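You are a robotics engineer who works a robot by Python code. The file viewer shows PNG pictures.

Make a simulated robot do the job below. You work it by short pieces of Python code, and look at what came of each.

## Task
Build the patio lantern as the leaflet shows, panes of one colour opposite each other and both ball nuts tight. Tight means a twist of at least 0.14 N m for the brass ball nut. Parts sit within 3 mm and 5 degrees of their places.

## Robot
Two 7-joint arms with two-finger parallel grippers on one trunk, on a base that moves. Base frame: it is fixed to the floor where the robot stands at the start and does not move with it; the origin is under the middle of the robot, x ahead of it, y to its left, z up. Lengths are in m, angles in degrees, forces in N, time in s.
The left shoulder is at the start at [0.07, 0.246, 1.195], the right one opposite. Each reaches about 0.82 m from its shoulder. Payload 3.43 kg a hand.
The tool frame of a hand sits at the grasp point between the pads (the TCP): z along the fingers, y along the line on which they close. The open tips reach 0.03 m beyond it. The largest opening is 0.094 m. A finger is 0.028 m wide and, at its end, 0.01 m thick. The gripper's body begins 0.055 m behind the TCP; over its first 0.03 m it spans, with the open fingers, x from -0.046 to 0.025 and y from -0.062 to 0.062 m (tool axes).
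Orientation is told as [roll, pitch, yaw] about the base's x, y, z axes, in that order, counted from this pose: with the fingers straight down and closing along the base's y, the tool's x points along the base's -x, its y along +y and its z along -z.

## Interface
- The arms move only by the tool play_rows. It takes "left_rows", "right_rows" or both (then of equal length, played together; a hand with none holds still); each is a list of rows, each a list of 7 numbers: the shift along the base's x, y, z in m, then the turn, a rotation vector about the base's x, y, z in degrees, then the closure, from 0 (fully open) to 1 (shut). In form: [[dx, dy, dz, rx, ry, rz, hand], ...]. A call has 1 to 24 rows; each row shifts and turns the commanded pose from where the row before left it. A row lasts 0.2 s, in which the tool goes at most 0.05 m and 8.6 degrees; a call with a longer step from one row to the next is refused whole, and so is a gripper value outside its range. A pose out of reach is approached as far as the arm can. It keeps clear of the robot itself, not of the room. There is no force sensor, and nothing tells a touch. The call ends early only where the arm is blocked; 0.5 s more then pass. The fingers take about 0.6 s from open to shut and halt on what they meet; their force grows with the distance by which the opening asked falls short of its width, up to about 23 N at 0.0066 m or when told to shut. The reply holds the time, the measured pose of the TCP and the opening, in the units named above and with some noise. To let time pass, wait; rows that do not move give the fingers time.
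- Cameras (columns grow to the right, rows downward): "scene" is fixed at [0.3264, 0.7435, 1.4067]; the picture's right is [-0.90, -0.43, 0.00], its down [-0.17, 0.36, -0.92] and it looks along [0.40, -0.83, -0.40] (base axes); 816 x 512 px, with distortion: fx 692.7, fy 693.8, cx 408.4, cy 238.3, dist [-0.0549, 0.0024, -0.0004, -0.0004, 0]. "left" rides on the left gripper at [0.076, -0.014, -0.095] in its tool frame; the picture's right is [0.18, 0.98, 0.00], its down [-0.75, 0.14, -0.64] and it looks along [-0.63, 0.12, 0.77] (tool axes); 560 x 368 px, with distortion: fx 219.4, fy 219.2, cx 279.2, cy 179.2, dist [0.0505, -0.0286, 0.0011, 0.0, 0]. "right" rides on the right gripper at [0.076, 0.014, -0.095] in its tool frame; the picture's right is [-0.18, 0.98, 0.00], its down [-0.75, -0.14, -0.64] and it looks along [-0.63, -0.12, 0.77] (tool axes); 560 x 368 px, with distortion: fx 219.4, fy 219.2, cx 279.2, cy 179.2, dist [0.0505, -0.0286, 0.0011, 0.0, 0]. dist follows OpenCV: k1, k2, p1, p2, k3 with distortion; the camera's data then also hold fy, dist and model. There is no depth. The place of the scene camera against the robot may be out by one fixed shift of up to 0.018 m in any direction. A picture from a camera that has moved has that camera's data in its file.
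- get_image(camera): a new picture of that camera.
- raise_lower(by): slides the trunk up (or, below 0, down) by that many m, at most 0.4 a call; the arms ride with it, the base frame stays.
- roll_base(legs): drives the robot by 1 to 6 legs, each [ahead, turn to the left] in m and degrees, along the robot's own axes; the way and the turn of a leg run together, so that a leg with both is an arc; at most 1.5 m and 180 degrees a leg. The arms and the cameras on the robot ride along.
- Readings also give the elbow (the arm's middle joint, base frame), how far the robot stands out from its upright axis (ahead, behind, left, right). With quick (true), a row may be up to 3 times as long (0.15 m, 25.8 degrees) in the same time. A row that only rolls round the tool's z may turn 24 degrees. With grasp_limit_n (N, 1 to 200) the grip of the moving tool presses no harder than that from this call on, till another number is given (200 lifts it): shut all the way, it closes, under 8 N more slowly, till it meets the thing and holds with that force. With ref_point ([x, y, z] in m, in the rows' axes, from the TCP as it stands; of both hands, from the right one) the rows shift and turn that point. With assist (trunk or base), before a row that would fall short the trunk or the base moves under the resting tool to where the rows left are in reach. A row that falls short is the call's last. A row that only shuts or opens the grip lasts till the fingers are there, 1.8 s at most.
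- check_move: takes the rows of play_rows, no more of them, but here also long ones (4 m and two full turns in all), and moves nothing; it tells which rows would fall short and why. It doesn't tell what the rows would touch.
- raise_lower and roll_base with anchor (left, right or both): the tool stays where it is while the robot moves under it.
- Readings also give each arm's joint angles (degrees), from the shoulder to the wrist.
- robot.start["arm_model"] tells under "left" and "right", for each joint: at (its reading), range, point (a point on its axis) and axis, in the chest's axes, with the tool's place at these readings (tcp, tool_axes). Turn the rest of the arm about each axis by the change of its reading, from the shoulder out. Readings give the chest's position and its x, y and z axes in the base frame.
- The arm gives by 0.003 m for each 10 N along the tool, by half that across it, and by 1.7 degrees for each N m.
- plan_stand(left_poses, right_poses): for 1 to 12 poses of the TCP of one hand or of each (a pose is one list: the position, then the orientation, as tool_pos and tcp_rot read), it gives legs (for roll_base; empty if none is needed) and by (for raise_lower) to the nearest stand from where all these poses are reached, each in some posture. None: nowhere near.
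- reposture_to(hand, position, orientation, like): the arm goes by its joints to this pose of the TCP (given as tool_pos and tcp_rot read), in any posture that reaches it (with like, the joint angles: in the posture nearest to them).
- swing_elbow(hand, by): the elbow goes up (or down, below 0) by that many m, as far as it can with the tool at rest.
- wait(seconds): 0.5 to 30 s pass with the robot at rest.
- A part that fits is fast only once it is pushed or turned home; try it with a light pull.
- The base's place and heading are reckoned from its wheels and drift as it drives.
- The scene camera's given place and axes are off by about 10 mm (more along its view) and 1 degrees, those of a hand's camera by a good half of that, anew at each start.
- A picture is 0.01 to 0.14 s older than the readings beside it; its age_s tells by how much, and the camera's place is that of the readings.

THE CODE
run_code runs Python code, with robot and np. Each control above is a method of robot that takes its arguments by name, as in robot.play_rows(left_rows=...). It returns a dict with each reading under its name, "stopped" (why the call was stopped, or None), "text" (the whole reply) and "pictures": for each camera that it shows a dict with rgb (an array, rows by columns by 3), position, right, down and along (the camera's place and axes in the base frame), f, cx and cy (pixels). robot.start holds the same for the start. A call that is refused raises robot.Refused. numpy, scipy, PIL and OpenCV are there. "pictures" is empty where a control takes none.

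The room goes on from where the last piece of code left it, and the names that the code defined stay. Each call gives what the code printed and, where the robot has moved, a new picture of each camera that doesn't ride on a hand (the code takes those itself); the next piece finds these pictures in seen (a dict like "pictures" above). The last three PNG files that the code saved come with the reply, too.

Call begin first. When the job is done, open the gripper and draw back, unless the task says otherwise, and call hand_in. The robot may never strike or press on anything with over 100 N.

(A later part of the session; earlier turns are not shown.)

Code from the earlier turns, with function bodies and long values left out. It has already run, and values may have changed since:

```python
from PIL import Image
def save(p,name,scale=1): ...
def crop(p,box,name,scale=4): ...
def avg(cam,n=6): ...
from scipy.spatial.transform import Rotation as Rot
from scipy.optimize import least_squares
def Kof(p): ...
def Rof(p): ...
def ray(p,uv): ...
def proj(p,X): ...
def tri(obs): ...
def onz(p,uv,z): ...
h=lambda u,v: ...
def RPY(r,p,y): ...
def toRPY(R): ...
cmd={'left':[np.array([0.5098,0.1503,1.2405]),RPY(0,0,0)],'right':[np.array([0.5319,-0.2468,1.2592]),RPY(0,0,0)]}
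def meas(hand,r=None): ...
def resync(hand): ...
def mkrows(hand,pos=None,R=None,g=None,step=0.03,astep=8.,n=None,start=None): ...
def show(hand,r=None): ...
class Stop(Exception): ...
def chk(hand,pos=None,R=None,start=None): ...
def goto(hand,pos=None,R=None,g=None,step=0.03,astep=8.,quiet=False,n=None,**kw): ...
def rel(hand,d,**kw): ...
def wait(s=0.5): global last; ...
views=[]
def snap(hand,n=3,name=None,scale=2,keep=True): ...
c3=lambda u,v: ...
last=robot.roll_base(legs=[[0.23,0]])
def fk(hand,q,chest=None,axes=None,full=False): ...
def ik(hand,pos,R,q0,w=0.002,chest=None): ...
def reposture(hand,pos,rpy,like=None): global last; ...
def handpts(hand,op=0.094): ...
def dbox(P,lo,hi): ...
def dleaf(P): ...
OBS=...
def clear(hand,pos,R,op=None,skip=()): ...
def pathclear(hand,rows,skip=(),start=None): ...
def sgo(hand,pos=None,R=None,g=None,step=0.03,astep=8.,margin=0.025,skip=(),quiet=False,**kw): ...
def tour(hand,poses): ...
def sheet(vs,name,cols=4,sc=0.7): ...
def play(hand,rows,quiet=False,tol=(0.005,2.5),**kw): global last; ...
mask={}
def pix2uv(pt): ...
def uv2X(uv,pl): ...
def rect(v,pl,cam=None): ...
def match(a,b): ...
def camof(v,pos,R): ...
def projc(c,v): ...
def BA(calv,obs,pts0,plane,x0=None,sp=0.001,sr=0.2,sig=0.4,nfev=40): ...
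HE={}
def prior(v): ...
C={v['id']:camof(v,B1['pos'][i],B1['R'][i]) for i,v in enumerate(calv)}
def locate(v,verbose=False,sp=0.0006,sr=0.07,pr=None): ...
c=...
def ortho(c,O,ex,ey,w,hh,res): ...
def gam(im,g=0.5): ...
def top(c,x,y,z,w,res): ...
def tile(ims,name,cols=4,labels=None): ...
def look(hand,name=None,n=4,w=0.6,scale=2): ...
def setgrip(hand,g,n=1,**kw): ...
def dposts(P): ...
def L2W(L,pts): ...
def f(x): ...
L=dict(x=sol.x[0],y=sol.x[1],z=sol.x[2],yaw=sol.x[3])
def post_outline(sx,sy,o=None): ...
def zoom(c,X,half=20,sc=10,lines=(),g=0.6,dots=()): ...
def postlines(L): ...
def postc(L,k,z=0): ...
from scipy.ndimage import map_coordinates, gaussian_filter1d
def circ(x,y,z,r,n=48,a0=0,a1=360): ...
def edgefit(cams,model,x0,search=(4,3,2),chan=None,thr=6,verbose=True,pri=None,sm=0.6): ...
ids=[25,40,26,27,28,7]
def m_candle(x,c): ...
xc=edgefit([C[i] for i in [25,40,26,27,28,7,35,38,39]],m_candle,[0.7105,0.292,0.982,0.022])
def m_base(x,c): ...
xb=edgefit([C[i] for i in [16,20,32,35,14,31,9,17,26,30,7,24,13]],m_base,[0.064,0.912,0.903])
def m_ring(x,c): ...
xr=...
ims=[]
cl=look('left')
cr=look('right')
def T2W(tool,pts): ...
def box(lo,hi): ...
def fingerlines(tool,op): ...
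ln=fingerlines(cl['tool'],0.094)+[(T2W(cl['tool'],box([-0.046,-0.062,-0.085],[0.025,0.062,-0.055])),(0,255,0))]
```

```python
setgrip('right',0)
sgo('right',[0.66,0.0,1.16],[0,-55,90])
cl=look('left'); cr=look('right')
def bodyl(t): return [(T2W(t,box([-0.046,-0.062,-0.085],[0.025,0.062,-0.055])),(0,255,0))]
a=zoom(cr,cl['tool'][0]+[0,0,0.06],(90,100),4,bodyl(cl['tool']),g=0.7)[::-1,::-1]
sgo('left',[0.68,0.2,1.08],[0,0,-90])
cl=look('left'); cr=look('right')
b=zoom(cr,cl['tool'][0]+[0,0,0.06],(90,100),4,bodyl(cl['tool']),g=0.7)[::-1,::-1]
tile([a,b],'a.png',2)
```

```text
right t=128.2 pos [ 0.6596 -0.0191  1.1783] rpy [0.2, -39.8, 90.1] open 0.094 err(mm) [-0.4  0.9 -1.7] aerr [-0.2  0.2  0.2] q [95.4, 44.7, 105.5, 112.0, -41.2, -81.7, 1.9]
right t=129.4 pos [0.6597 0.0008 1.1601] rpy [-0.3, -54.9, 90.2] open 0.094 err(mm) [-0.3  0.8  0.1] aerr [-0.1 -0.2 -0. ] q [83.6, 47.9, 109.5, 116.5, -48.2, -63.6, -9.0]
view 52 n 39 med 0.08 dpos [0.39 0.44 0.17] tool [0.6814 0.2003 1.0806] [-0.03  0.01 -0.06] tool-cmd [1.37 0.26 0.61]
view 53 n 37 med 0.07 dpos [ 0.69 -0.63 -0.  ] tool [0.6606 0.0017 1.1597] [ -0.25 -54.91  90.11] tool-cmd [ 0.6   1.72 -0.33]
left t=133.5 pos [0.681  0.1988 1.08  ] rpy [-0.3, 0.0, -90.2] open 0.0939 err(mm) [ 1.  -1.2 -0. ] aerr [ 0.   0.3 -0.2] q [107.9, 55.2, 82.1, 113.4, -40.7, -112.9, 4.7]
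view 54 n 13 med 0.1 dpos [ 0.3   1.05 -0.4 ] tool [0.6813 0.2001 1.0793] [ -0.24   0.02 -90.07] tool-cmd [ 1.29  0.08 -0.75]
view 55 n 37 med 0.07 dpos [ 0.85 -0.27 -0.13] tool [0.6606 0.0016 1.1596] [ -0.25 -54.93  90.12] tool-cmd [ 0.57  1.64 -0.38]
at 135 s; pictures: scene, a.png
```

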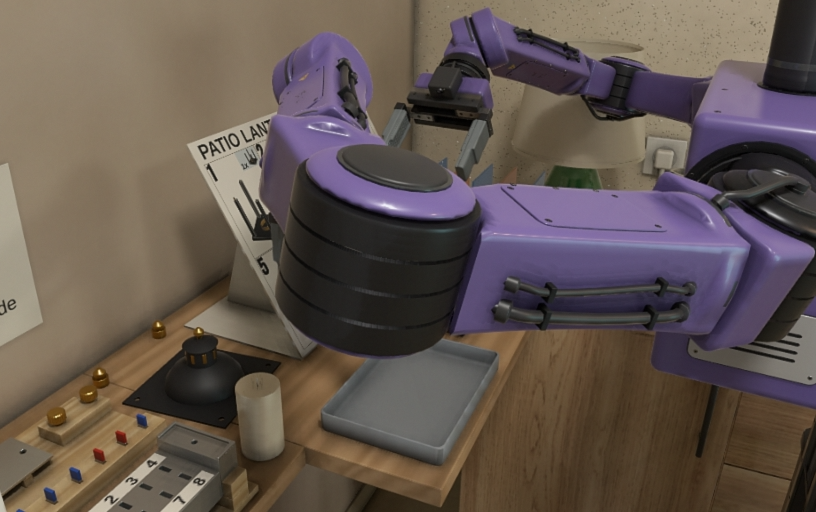

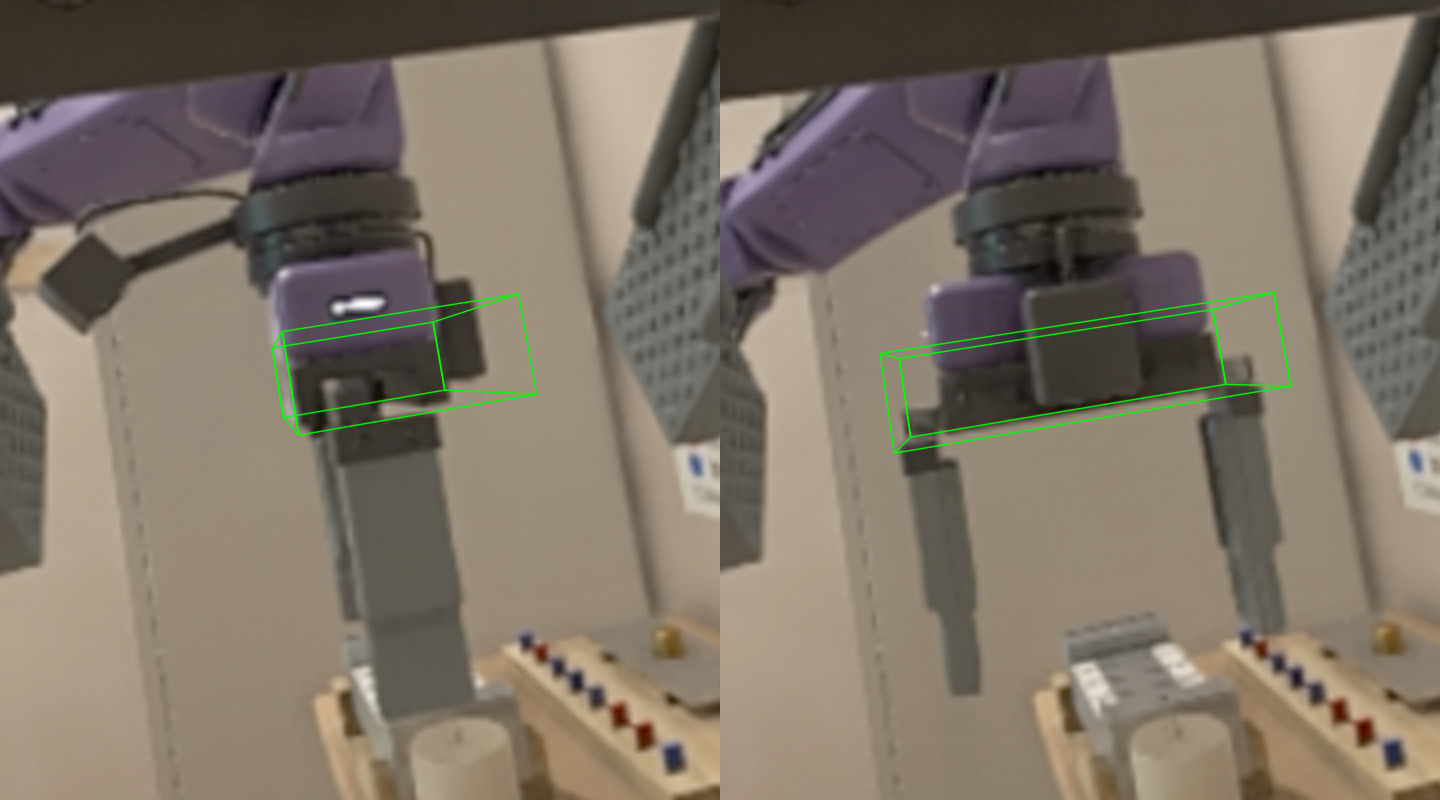

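```python
def handpts(hand,op=0.094):
    pts=[]
    for z in [0.03,0.015,0.001,-0.001,-0.025,-0.05]:
        t=0.01 if z>0 else 0.015
        for x in [-0.015,0,0.015]:
            for y in [op/2,op/2+t]: pts+= [[x,y,z],[x,-y,z]]
    for z in [-0.057,-0.07,-0.085,-0.11]:
        for x in [-0.026,0,0.026]:
            for y in [-0.052,-0.026,0,0.026,0.052]: pts.append([x,y,z])
        for y in [-0.018,0,0.018]: pts.append([-0.046,y,z])
    for z in [-0.13,-0.16,-0.19,-0.22]:
        for a in np.arange(0,6.28,0.785): pts.append([(0.036 if z>-0.15 else 0.05)*np.cos(a),(0.036 if z>-0.15 else 0.05)*np.sin(a),z])
    c=HE[hand][0]+[0.01,0,-0.012]
    for d in np.array([[1,0,0],[-1,0,0],[0,1,0],[0,-1,0],[0,0,1],[0,0,-1]])*0.021: pts.append(c+d)
    return np.array(pts)
ZT=0.904
OBS['table']=lambda P:dbox(P,[0.515,-0.33,0.8],[1.0,0.7,ZT])
off={'left':np.array([1.3,0.2,0.0])*1e-3,'right':np.array([0.7,1.7,-0.3])*1e-3}
def tgo(hand,pos,R=None,**kw): return sgo(hand,np.array(pos)-off[hand],R,**kw)
def servo(hand,pos,R=None,tol=0.0003,atol=0.12,it=4,name=None):
    pos=np.array(pos,float)
    if R is not None and np.shape(R)==(3,): R=RPY(*R)
    for k in range(it+1):
        c=look(hand,name); e=pos-c['tool'][0]; off[hand]=c['tool'][0]-cmd[hand][0]
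        dR=np.eye(3) if R is None else R@c['tool'][1].T; a=np.linalg.norm(Rot.from_matrix(dR).as_rotvec(degrees=True))
        if (np.abs(e).max()<tol and a<atol) or k==it: return c
        assert np.abs(e).max()<0.006 and a<3
        goto(hand,cmd[hand][0]+e,dR@cmd[hand][1],quiet=True,n=2)
sgo('right',[0.64,-0.12,1.2],[0,0,90])
sgo('right',[0.64,-0.24,1.19],[0,0,90]); look('right')
tgo('left',[0.7124,0.2931,1.05],[0,0,-90],g=0.2)
c=look('left','a.png')
print(last['left_elbow'])
Image.fromarray(zoom(c,[xc[0],xc[1],0.95],60,5,[circ(*xc),circ(xc[0],xc[1],xb[2],xc[3])],g=1)).save('b.png')
```

```text
right t=136.7 pos [ 0.6405 -0.1193  1.1994] rpy [-0.2, -0.1, 89.8] open 0.094 err(mm) [ 0.5  0.7 -0.6] aerr [ 0.1 -0.2 -0.2] q [119.7, 41.4, 89.8, 108.7, -18.2, -125.5, 24.2]
right t=138.3 pos [ 0.6394 -0.2378  1.1892] rpy [-0.2, -0.1, 89.9] open 0.094 err(mm) [-0.6  2.2 -0.8] aerr [ 0.1 -0.2 -0.1] q [121.4, 61.7, 86.6, 114.7, -16.5, -133.4, 15.1]
view 56 n 77 med 0.12 dpos [0.34 0.11 0.1 ] tool [ 0.6402 -0.238   1.1897] [-0.07 -0.14 89.9 ] tool-cmd [ 0.2   2.04 -0.27]
Traceback (most recent call last):
  File "code27", line 32, in <module>
    tgo('left',[0.7124,0.2931,1.05],[0,0,-90],g=0.2)
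    ~~~^^^^^^^^^^^^^^^^^^^^^^^^^^^^^^^^^^^^^^^^^^^^^
  File "code27", line 20, in tgo
    def tgo(hand,pos,R=None,**kw): return sgo(hand,np.array(pos)-off[hand],R,**kw)
                                          ~~~^^^^^^^^^^^^^^^^^^^^^^^^^^^^^^^^^^^^^
  File "code13", line 49, in sgo
    if c[0]<margin: raise Stop(f'clearance {c}')
                    ^^^^^^^^^^^^^^^^^^^^^^^^^^^^
Stop: clearance (0.0203, 'candle')
at 139 s; pictures: scene
```

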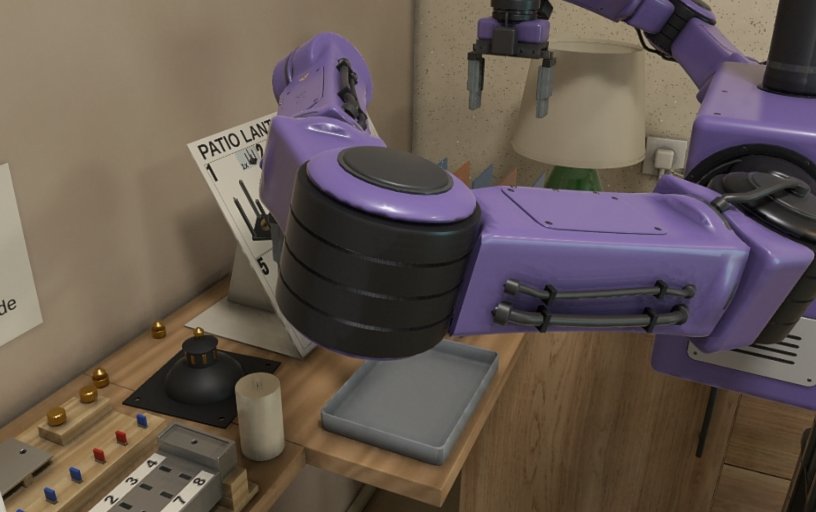

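```python
print(last['left_elbow'])
tgo('left',[0.7124,0.2931,1.05],[0,0,-90],g=0.2,skip=('candle',))
c=look('left','a.png')
print(last['left_elbow'])
Image.fromarray(zoom(c,[xc[0],xc[1],0.95],60,5,[circ(*xc),circ(xc[0],xc[1],xb[2],xc[3])],g=1)).save('b.png')
```

```text
[0.4821, 0.4656, 1.2517]
left t=140.3 pos [0.7121 0.2924 1.0505] rpy [-0.3, 0.0, -90.2] open 0.0747 err(mm) [ 1.  -0.5  0.5] aerr [ 0.   0.3 -0.2] q [104.9, 64.6, 80.0, 107.1, -46.3, -111.8, -11.5]
view 57 n 1 med 0 dpos [0. 0. 0.] tool [0.7117 0.2925 1.0503] [ -0.2    0.01 -90.09] tool-cmd [ 0.62 -0.35  0.32]
[0.4469, 0.4987, 1.227]
at 141 s; pictures: scene, a.png, b.png
```

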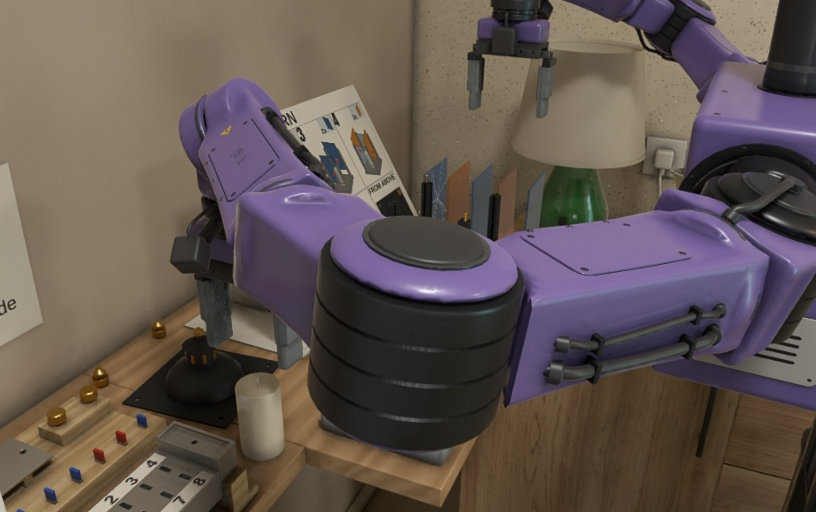

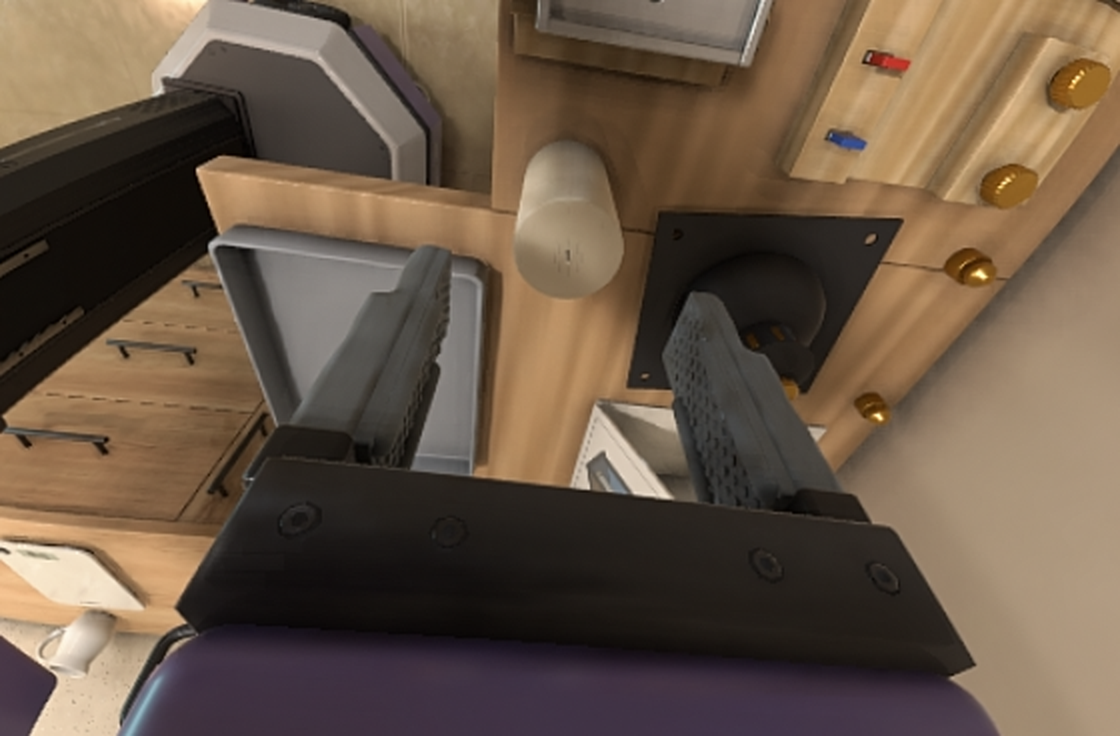

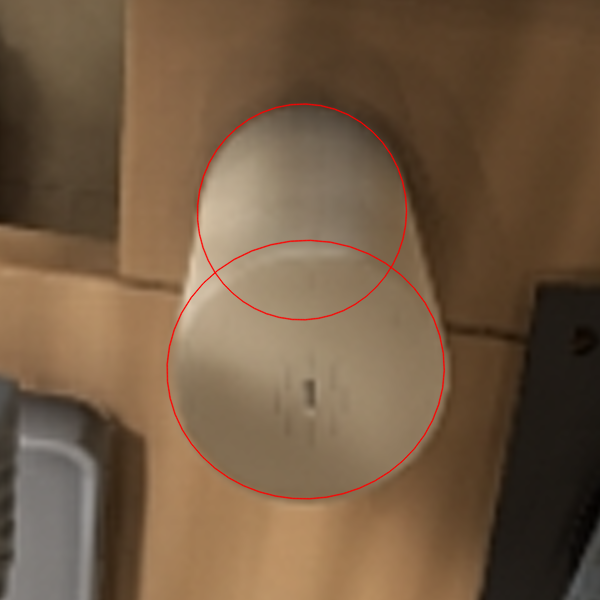

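```python
xc=edgefit([C[i] for i in [25,40,26,27,28,7,35,38,39,50,57]],m_candle,xc)
off['left']=c['tool'][0]-cmd['left'][0]
tgo('left',[xc[0]+0.0003,xc[1]-0.0003,0.985],skip=('candle',),step=0.02,margin=0.015)
c1=look('left')
setgrip('left',1,grasp_limit_n=15)
c2=look('left','a.png')
rel('left',[0,0,0.02],step=0.007); c3=look('left')
rel('left',[0,0,0.19],step=0.03)
c4=look('left','b.png')
```

```text
fit [0.71237, 0.29294, 0.98048, 0.02225] [(43, 0.24), (33, 0.18), (47, 0.14), (48, 0.11), (47, 0.1), (47, 0.11), (47, 0.11), (47, 0.07), (22, 0.48), (34, 0.8)]
Traceback (most recent call last):
  File "code29", line 4, in <module>
    tgo('left',[xc[0]+0.0003,xc[1]-0.0003,0.985],skip=('candle',),step=0.02,margin=0.015)
    ~~~^^^^^^^^^^^^^^^^^^^^^^^^^^^^^^^^^^^^^^^^^^^^^^^^^^^^^^^^^^^^^^^^^^^^^^^^^^^^^^^^^^
  File "code27", line 20, in tgo
    def tgo(hand,pos,R=None,**kw): return sgo(hand,np.array(pos)-off[hand],R,**kw)
                                          ~~~^^^^^^^^^^^^^^^^^^^^^^^^^^^^^^^^^^^^^
  File "code13", line 49, in sgo
    if c[0]<margin: raise Stop(f'clearance {c}')
                    ^^^^^^^^^^^^^^^^^^^^^^^^^^^^
Stop: clearance (0.002, 'lock')
at 141 s; pictures: none, as the robot has not moved
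```

```python
c=C[57]
print(onz(c,h(515,52),ZT),onz(c,h(724,84),ZT),onz(c,h(752,66),0.96),onz(c,h(538,33),0.96),onz(c,h(790,176),0.92),onz(c,h(935,195),0.935))
OBS['lock']=lambda P:np.minimum(dbox(P,[0.68,0.335,0.9],[0.79,0.6,0.965]),dbox(P,[0.81,0.305,0.9],[0.98,0.6,0.955]))
tgo('left',[xc[0]+0.0003,xc[1]-0.0003,0.985],skip=('candle',),step=0.02,margin=0.015)
c1=look('left')
setgrip('left',1,grasp_limit_n=15)
c2=look('left','a.png')
rel('left',[0,0,0.02],step=0.007); c3=look('left')
rel('left',[0,0,0.19],step=0.03)
c4=look('left','b.png')
```

```text
[0.6796 0.3451 0.904 ] [0.7764 0.3512 0.904 ] [0.7646 0.3627 0.96  ] [0.69   0.3578 0.96  ] [0.8191 0.3226 0.92  ] [0.8812 0.3303 0.935 ]
left t=142.2 pos [0.7145 0.2914 0.9847] rpy [-0.3, 0.0, -90.2] open 0.0747 err(mm) [ 2.4 -1.6  0. ] aerr [ 0.   0.3 -0.2] q [94.6, 64.6, 81.2, 107.3, -57.3, -102.8, -15.5]
view 58 n 0 med 0 dpos [0. 0. 0.] tool [0.7138 0.2923 0.985 ] [ -0.2   -0.03 -90.11] tool-cmd [ 1.77 -0.65  0.29]
left t=144.4 pos [0.7144 0.2914 0.9845] rpy [-0.3, 0.0, -90.2] open 0.0443 err(mm) [ 2.3 -1.6 -0.2] aerr [ 0.   0.3 -0.2] q [94.6, 64.6, 81.1, 107.2, -57.3, -102.7, -15.5]
view 59 n 0 med 0 dpos [0. 0. 0.] tool [0.714  0.2924 0.9846] [ -0.27  -0.01 -90.1 ] tool-cmd [ 1.95 -0.59 -0.08]
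left t=146.4 pos [0.7125 0.2913 1.005 ] rpy [-0.1, 0.0, -90.1] open 0.0443 err(mm) [ 0.4 -1.7  0.3] aerr [ 0.   0.1 -0.1] q [97.3, 64.8, 81.2, 107.6, -54.3, -105.4, -14.2]
view 60 n 0 med 0 dpos [0. 0. 0.] tool [0.713  0.2922 1.005 ] [ -0.09   0.01 -90.04] tool-cmd [ 0.99 -0.76  0.35]
left t=149.0 pos [0.7131 0.291  1.1946] rpy [-0.2, 0.0, -90.1] open 0.0443 err(mm) [ 1.  -2.  -0.1] aerr [ 0.   0.2 -0.1] q [121.6, 58.2, 81.2, 97.0, -20.8, -134.6, 0.4]
view 61 n 25 med 0.13 dpos [0.01 0.02 0.01] tool [0.7133 0.2922 1.194 ] [ -0.23   0.   -90.03] tool-cmd [ 1.24 -0.78 -0.66]
at 150 s; pictures: scene, a.png, b.png
```

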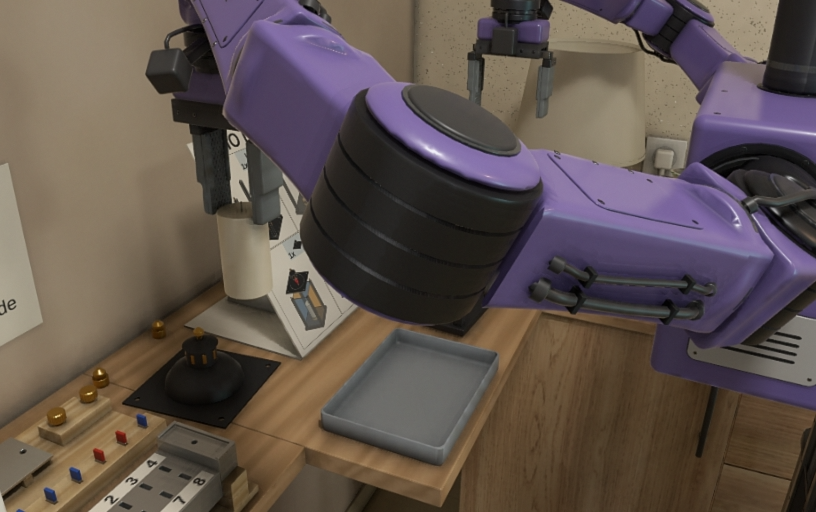

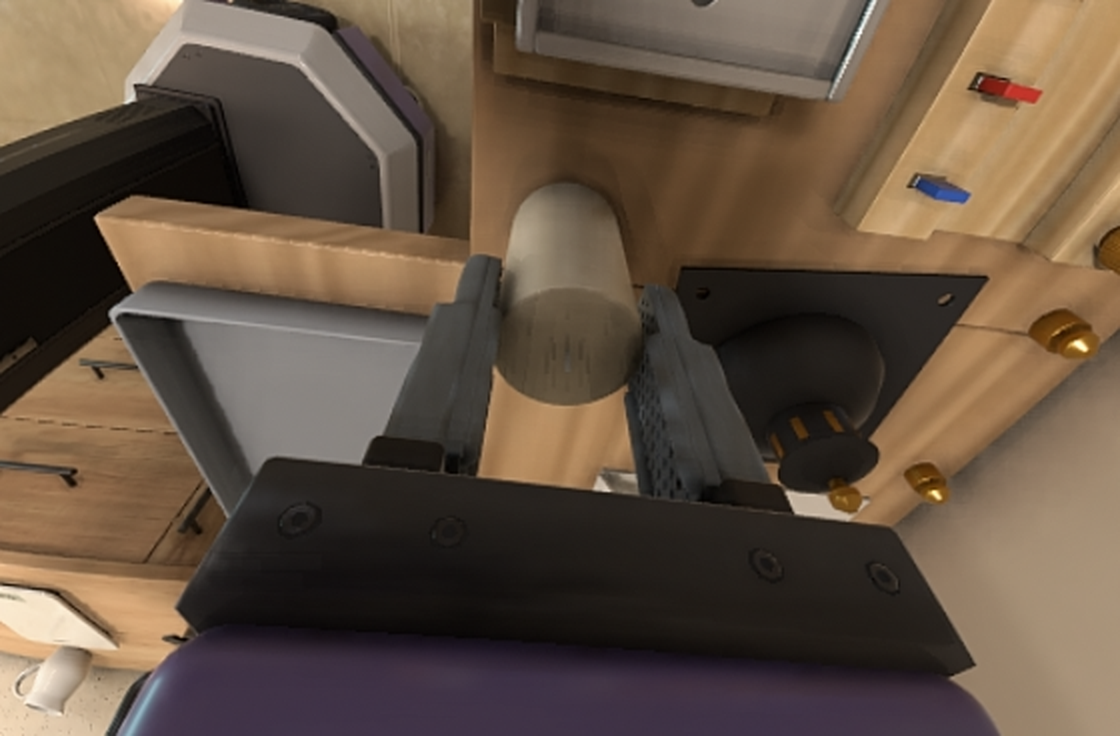

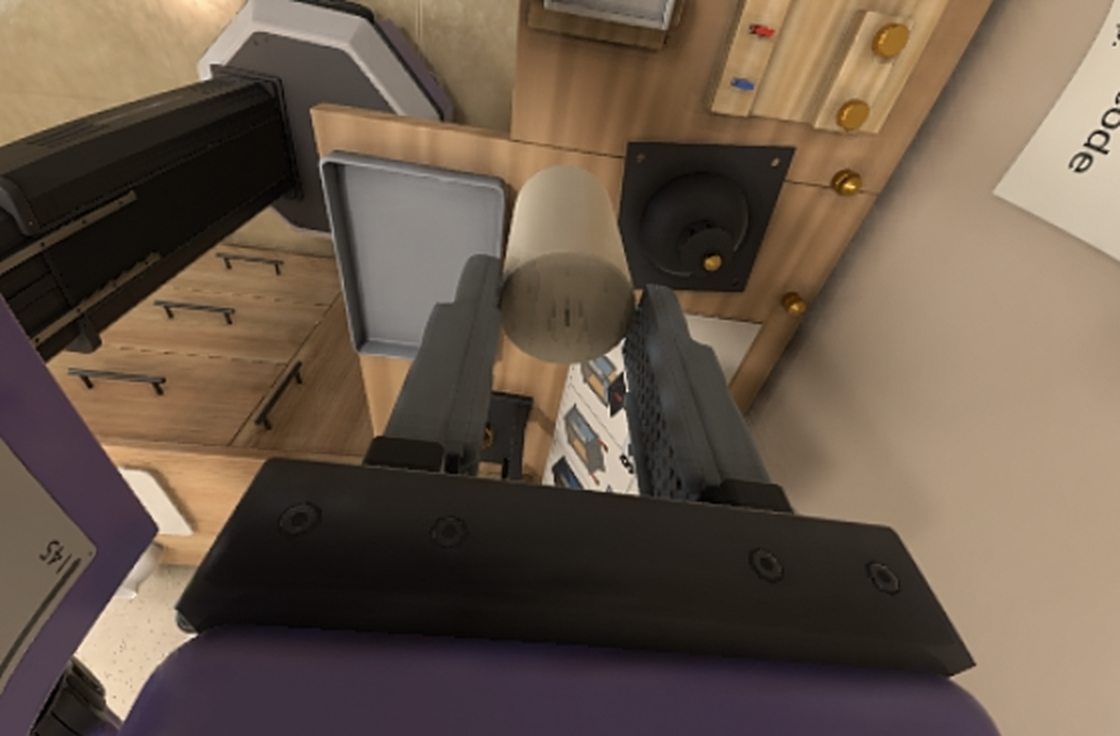

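```python
setgrip('left',1,grasp_limit_n=200)
v5=snap('left',2)
def toolcam(v):
    t,Rh=HE[v['hand']]; c=camof(v,t,Rh); return c
ims=[zoom(toolcam(v),[0,0,0.03],(55,70),3,[circ(0,0,z,0.0222) for z in [0.0045,0.02]],g=0.8) for v in [views[59],views[60],views[61],v5]]
tile(ims,'a.png',4)
```

```text
left t=150.0 pos [0.7136 0.2912 1.1947] rpy [-0.2, 0.0, -90.1] open 0.0443 err(mm) [ 1.5 -1.8  0. ] aerr [ 0.   0.2 -0.1] q [121.6, 58.1, 81.2, 96.9, -20.8, -134.6, 0.3]
at 150 s; pictures: scene, a.png
```

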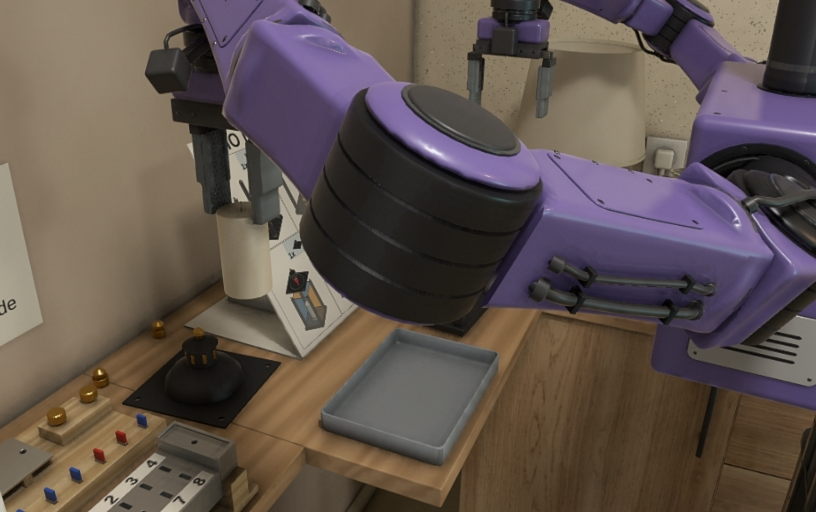

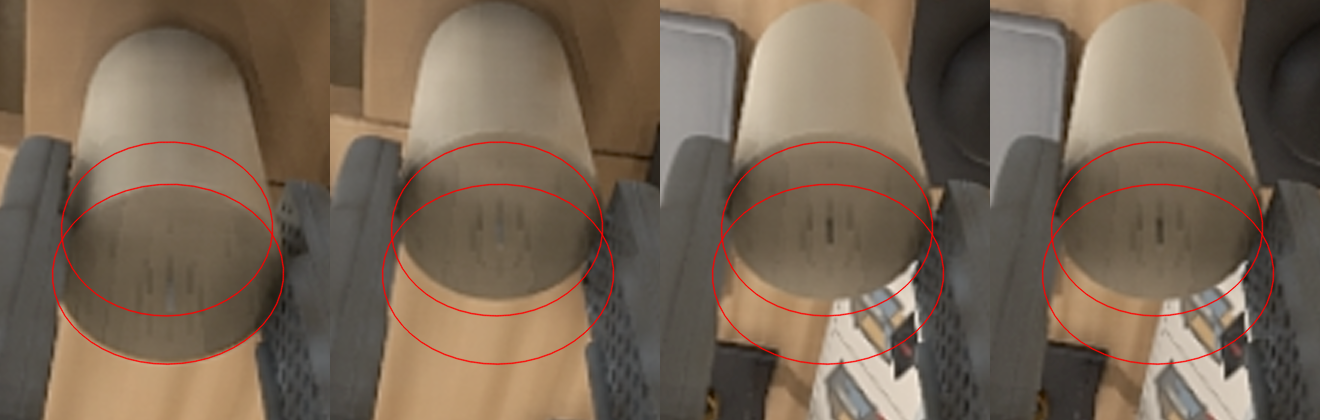

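```python
rel('left',[0,0,-0.17],step=0.02)
rel('left',[0,0,-0.0198],step=0.004)
ca=look('left')
setgrip('left',0.3)
cb=look('left')
rel('left',[0,0,-0.022],step=0.008)
cc=look('left')
tile([zoom(toolcam(views[c['id']]),[0,0,0.03],(55,70),3,[circ(0,0,z,0.0222) for z in [0.0025,0.0245]],g=0.8) for c in [ca,cb,cc]],'a.png',3)
```

```text
left t=152.3 pos [0.7145 0.2927 1.0248] rpy [-0.2, 0.0, -90.2] open 0.0443 err(mm) [ 2.4 -0.3  0.1] aerr [ 0.   0.2 -0.2] q [100.7, 64.8, 80.5, 107.3, -50.9, -108.0, -13.3]
left t=153.9 pos [0.7119 0.2922 1.0049] rpy [-0.1, 0.0, -90.1] open 0.0443 err(mm) [-0.2 -0.8  0. ] aerr [ 0.   0.1 -0.1] q [99.2, 64.9, 80.0, 107.7, -53.3, -105.7, -14.2]
view 63 n 0 med 0 dpos [0. 0. 0.] tool [0.7128 0.2928 1.0045] [ -0.15  -0.03 -90.06] tool-cmd [ 0.76 -0.19 -0.43]
left t=155.1 pos [0.7124 0.2923 1.0048] rpy [-0.2, 0.0, -90.1] open 0.066 err(mm) [ 0.3 -0.7 -0.1] aerr [ 0.   0.2 -0.1] q [99.2, 64.8, 80.0, 107.5, -53.1, -105.8, -14.2]
view 64 n 0 med 0 dpos [0. 0. 0.] tool [0.713  0.2928 1.0043] [ -0.16  -0.03 -90.06] tool-cmd [ 0.92 -0.19 -0.57]
left t=156.8 pos [0.7122 0.2928 0.9828] rpy [-0.2, 0.0, -90.2] open 0.066 err(mm) [ 0.1 -0.2 -0.1] aerr [ 0.   0.2 -0.2] q [97.1, 64.7, 78.9, 107.6, -56.5, -102.2, -15.7]
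view 65 n 0 med 0 dpos [0. 0. 0.] tool [0.7126 0.2929 0.9823] [ -0.2    0.01 -90.04] tool-cmd [ 0.55 -0.13 -0.6 ]
at 157 s; pictures: scene, a.png
```

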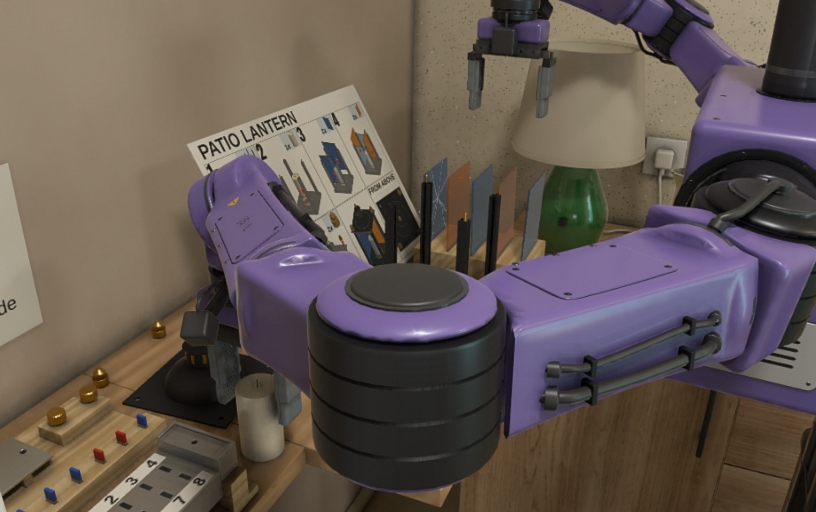

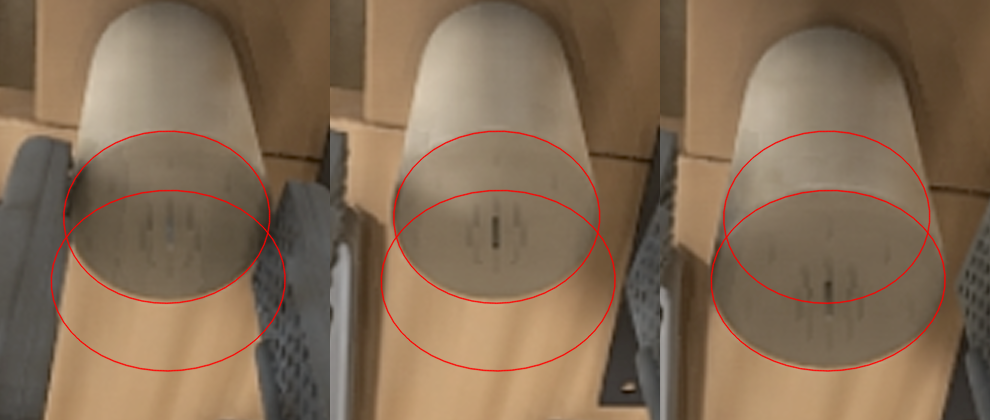

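```python
setgrip('left',1); setgrip('left',1,5)
ca=look('left')
rel('left',[0,0,0.006],step=0.002); cb=look('left')
rel('left',[0,0,0.014],step=0.005); cc=look('left',w=2)
tile([zoom(toolcam(views[c['id']]),[0,0,0.03],(55,70),3,[circ(0,0,z,0.0222) for z in [0.0025]],g=0.8) for c in [ca,cb,cc]],'a.png',3)
```

```text
left t=158.4 pos [0.7124 0.293  0.9826] rpy [-0.2, 0.0, -90.1] open 0.0446 err(mm) [ 0.3  0.  -0.3] aerr [ 0.   0.2 -0.1] q [97.1, 64.7, 78.8, 107.5, -56.6, -102.2, -15.7]
left t=159.5 pos [0.7124 0.293  0.9826] rpy [-0.2, 0.0, -90.1] open 0.0446 err(mm) [ 0.3  0.  -0.3] aerr [ 0.   0.2 -0.1] q [97.1, 64.7, 78.9, 107.5, -56.6, -102.2, -15.7]
view 66 n 0 med 0 dpos [0. 0. 0.] tool [0.7125 0.2929 0.9824] [ -0.2    0.01 -90.01] tool-cmd [ 0.48 -0.1  -0.5 ]
left t=161.3 pos [0.7129 0.292  0.9889] rpy [-0.2, 0.0, -90.1] open 0.0446 err(mm) [ 0.8 -1.   0. ] aerr [ 0.   0.2 -0.1] q [97.9, 64.7, 78.8, 107.6, -55.7, -103.0, -15.3]
view 67 n 0 med 0 dpos [0. 0. 0.] tool [0.7128 0.2925 0.9879] [ -0.24  -0.04 -90.  ] tool-cmd [ 0.72 -0.48 -0.94]
left t=162.9 pos [0.7124 0.2917 1.0032] rpy [-0.2, 0.0, -90.1] open 0.0446 err(mm) [ 0.3 -1.3  0.3] aerr [ 0.   0.2 -0.1] q [99.9, 64.7, 78.9, 107.5, -53.3, -105.0, -14.6]
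view 68 n 0 med 0 dpos [0. 0. 0.] tool [0.7129 0.2925 1.0025] [ -0.25  -0.01 -90.04] tool-cmd [ 0.81 -0.54 -0.43]
at 165 s; pictures: scene, a.png
```

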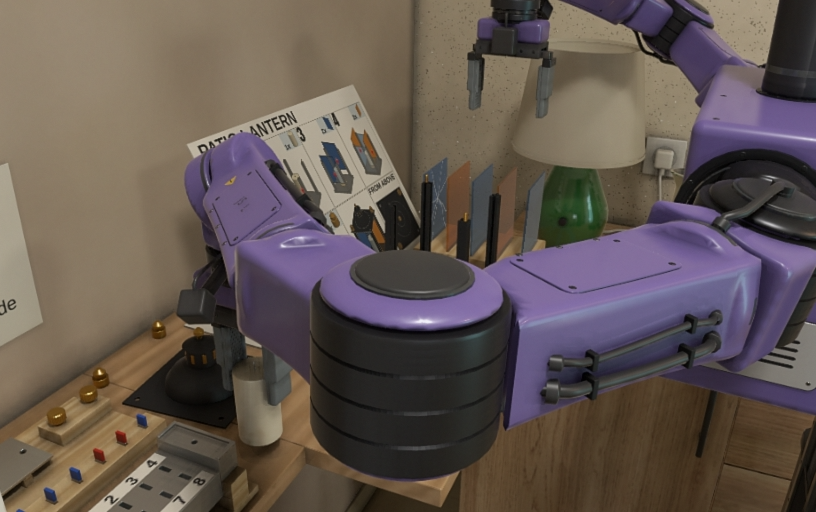

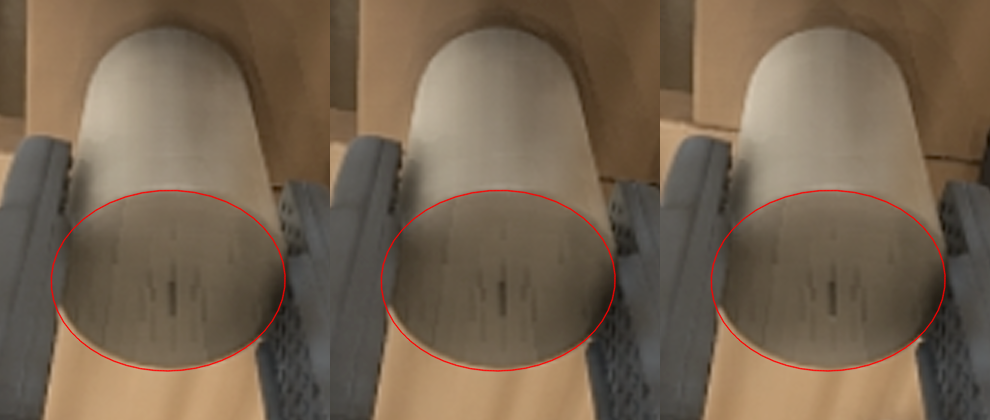

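```python
sgo('right',[0.64,-0.27,1.2],[0,0,90])
rel('left',[0,0,0.19],step=0.025)
del OBS['candle']
tgo('left',[L['x'],L['y'],1.19],[0,0,-92],step=0.025)
c=servo('left',[L['x'],L['y'],1.19],[0,0,-92],tol=0.0008)
tgo('left',[L['x'],L['y'],1.03],step=0.02,margin=0.012)
c=servo('left',[L['x'],L['y'],1.03],[0,0,-92],tol=0.0005,name='a.png')
tc=toolcam(views[c['id']])
def m_ch(x,c): return [(circ(x[0],x[1],0.0025,0.02225,30,110,250),0),(circ(x[2],x[3],0.0785,0.02225,30,-70,50),0)]
xh=edgefit([tc],m_ch,[0,0,0,0],search=(3,2))
rl=[circ(xr[0],xr[1],xr[2],xr[3]),circ(xr[0],xr[1],xr[2],xr[4]),(T2W(c['tool'],circ(xh[2],xh[3],0.0785,0.02225)),(0,255,0))]
Image.fromarray(zoom(c,[xr[0],xr[1],0.95],55,8,rl,g=0.7)).save('b.png')
```

```text
right t=165.9 pos [ 0.6408 -0.2692  1.1994] rpy [-0.1, -0.1, 89.8] open 0.094 err(mm) [ 0.8  0.8 -0.6] aerr [ 0.1 -0.1 -0.2] q [123.1, 64.9, 86.8, 112.8, -12.4, -139.4, 15.0]
left t=168.1 pos [0.711  0.2916 1.1926] rpy [-0.3, 0.0, -90.2] open 0.0446 err(mm) [-1.1 -1.4 -0.3] aerr [ 0.   0.3 -0.2] q [123.2, 58.0, 79.4, 96.8, -20.6, -133.9, -0.5]
left t=171.7 pos [ 0.6696 -0.0762  1.1888] rpy [-0.1, -0.3, -92.0] open 0.0446 err(mm) [ 1.3 -2.  -0.9] aerr [-0.3  0.1 -0. ] q [121.4, 3.7, 84.6, 76.8, -20.4, -115.2, 19.2]
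view 69 n 110 med 0.08 dpos [-0.36  0.44 -0.19] tool [ 0.6698 -0.0748  1.1878] [ -0.12  -0.06 -91.86] tool-cmd [ 1.51 -0.54 -1.86]
view 70 n 109 med 0.08 dpos [0.09 0.82 0.1 ] tool [ 0.6691 -0.0746  1.1905] [ -0.1   -0.04 -92.35] tool-cmd [ 1.69 -0.58 -1.37]
view 71 n 110 med 0.08 dpos [-0.78  0.41 -0.58] tool [ 0.6686 -0.0742  1.1904] [  0.26   0.16 -91.89] tool-cmd [ 1.35 -0.21 -1.01]
view 72 n 109 med 0.08 dpos [-0.2   0.41 -0.41] tool [ 0.6685 -0.0751  1.1903] [ -0.18  -0.03 -91.87] tool-cmd [ 0.94 -0.77 -0.71]
view 73 n 110 med 0.08 dpos [-0.04  0.78 -0.87] tool [ 0.6695 -0.0743  1.1894] [ -0.18  -0.02 -91.86] tool-cmd [ 1.51 -0.5  -1.3 ]
left t=180.0 pos [ 0.6665 -0.0749  1.0303] rpy [-0.2, 0.1, -92.0] open 0.0446 err(mm) [-0.9 -0.8 -1. ] aerr [0.2 0.3 0. ] q [105.9, 5.7, 78.5, 88.1, -43.9, -97.2, 17.2]
view 74 n 26 med 0.16 dpos [-0.04  0.45 -0.51] tool [ 0.6672 -0.0746  1.0301] [ -0.21  -0.02 -91.85] tool-cmd [-0.25 -0.5  -1.24]
view 75 n 25 med 0.12 dpos [-0.11  0.71 -0.38] tool [ 0.6696 -0.0751  1.0307] [  0.21   0.26 -92.32] tool-cmd [ 0.4  -0.99 -0.53]
view 76 n 25 med 0.11 dpos [-0.02  0.55 -0.86] tool [ 0.6699 -0.0742  1.0293] [ -0.02  -0.36 -91.96] tool-cmd [ 1.33 -0.62 -1.22]
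view 77 n 26 med 0.14 dpos [-0.34  0.77 -0.67] tool [ 0.6685 -0.0747  1.0296] [  0.08   0.14 -92.  ] tool-cmd [ 0.86 -0.73 -1.63]
view 78 n 26 med 0.11 dpos [-0.16  0.54 -0.6 ] tool [ 0.6686 -0.0748  1.0301] [  0.09   0.15 -91.99] tool-cmd [ 0.58 -0.96 -1.52]
fit [0.00103, 0.00069, 0.00197, 0.00027] [(55, 0.11)]
at 186 s; pictures: scene, a.png, b.png
```

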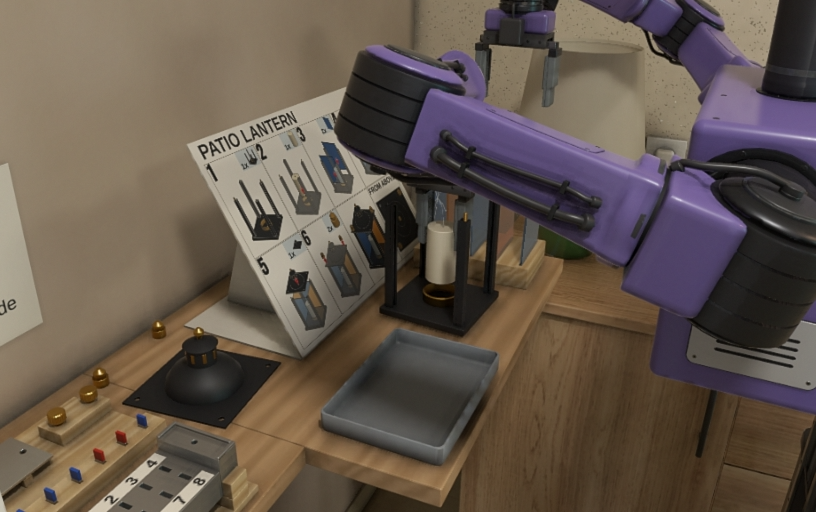

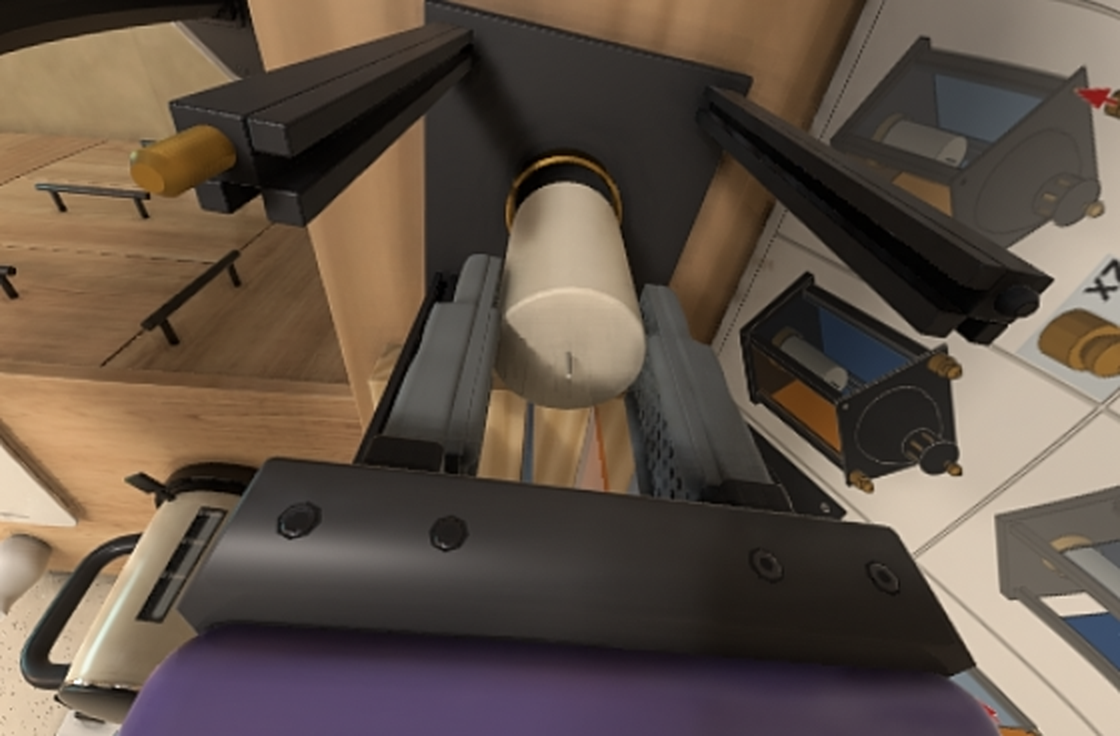

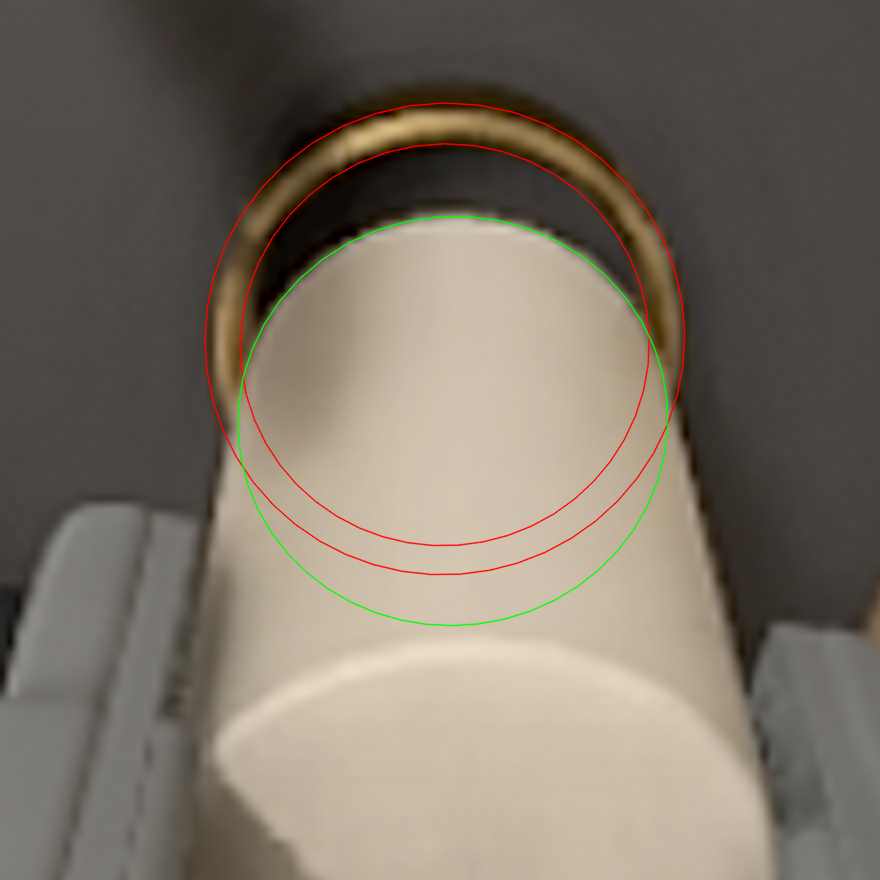

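```python
def servo_pt(hand,pt_tool,target,tol=(0.0003,0.0003,0.0006),it=4,gain=0.8,name=None):
    for k in range(it+1):
        c=look(hand,name); e=np.array(target)-T2W(c['tool'],pt_tool)[0]; off[hand]=c['tool'][0]-cmd[hand][0]
        print('   e',np.round(e*1e3,2))
        if (np.abs(e)<tol).all() or k==it: return c
        assert np.abs(e).max()<0.006
        goto(hand,cmd[hand][0]+np.where(np.abs(e)<np.array(tol)*0.6,0,e)*gain,quiet=True,n=2)
cb_t=np.array([0.0014,0.0003,0.0785])
tgt=np.array([L['x'],L['y']+0.0002,0.931])
e=tgt-T2W(c['tool'],cb_t)[0]; rel('left',e,step=0.005)
c=servo_pt('left',cb_t,tgt)
rl=[circ(xr[0],xr[1],xr[2],xr[3]),(T2W(c['tool'],circ(cb_t[0],cb_t[1],0.0785,0.02225)),(0,255,0))]
Image.fromarray(zoom(c,[xr[0],xr[1],0.93],40,11,rl,g=0.7)).save('b.png')
S=avg('scene',4); crop(S,(400,230,480,320),'a.png',10)
```

```text
left t=187.4 pos [ 0.67   -0.0768  1.0117] rpy [0.1, 0.1, -92.0] open 0.0446 err(mm) [ 2.1 -1.8  0.7] aerr [ 0.2 -0.  -0.1] q [104.6, 5.1, 76.7, 87.8, -46.4, -94.7, 16.1]
view 79 n 19 med 0.17 dpos [-0.14  0.44 -0.83] tool [ 0.6693 -0.075   1.0105] [  0.08   0.18 -91.99] tool-cmd [ 1.42 -0.02 -0.47]
   e [-0.83 -0.99 -1.05]
view 80 n 20 med 0.19 dpos [-0.19  0.4  -0.77] tool [ 0.6689 -0.0758  1.0094] [  0.15   0.19 -91.97] tool-cmd [ 1.67 -0.02 -0.82]
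   e [-0.5  -0.2   0.14]
view 81 n 19 med 0.14 dpos [-0.18  0.89 -0.3 ] tool [ 0.6682 -0.0765  1.0089] [  0.07   0.19 -91.96] tool-cmd [ 1.44 -0.59 -1.22]
   e [0.24 0.52 0.55]
view 82 n 20 med 0.16 dpos [-0.22  0.57 -1.19] tool [ 0.668  -0.0758  1.0095] [  0.09   0.2  -91.95] tool-cmd [ 1.   -0.22 -1.09]
   e [ 0.45 -0.28 -0.02]
view 83 n 20 med 0.15 dpos [-0.19  0.58 -1.19] tool [ 0.6679 -0.0758  1.0094] [  0.09   0.2  -91.95] tool-cmd [ 0.61 -0.05 -1.16]
   e [ 0.49 -0.23  0.05]
at 193 s; pictures: scene, b.png, a.png
```

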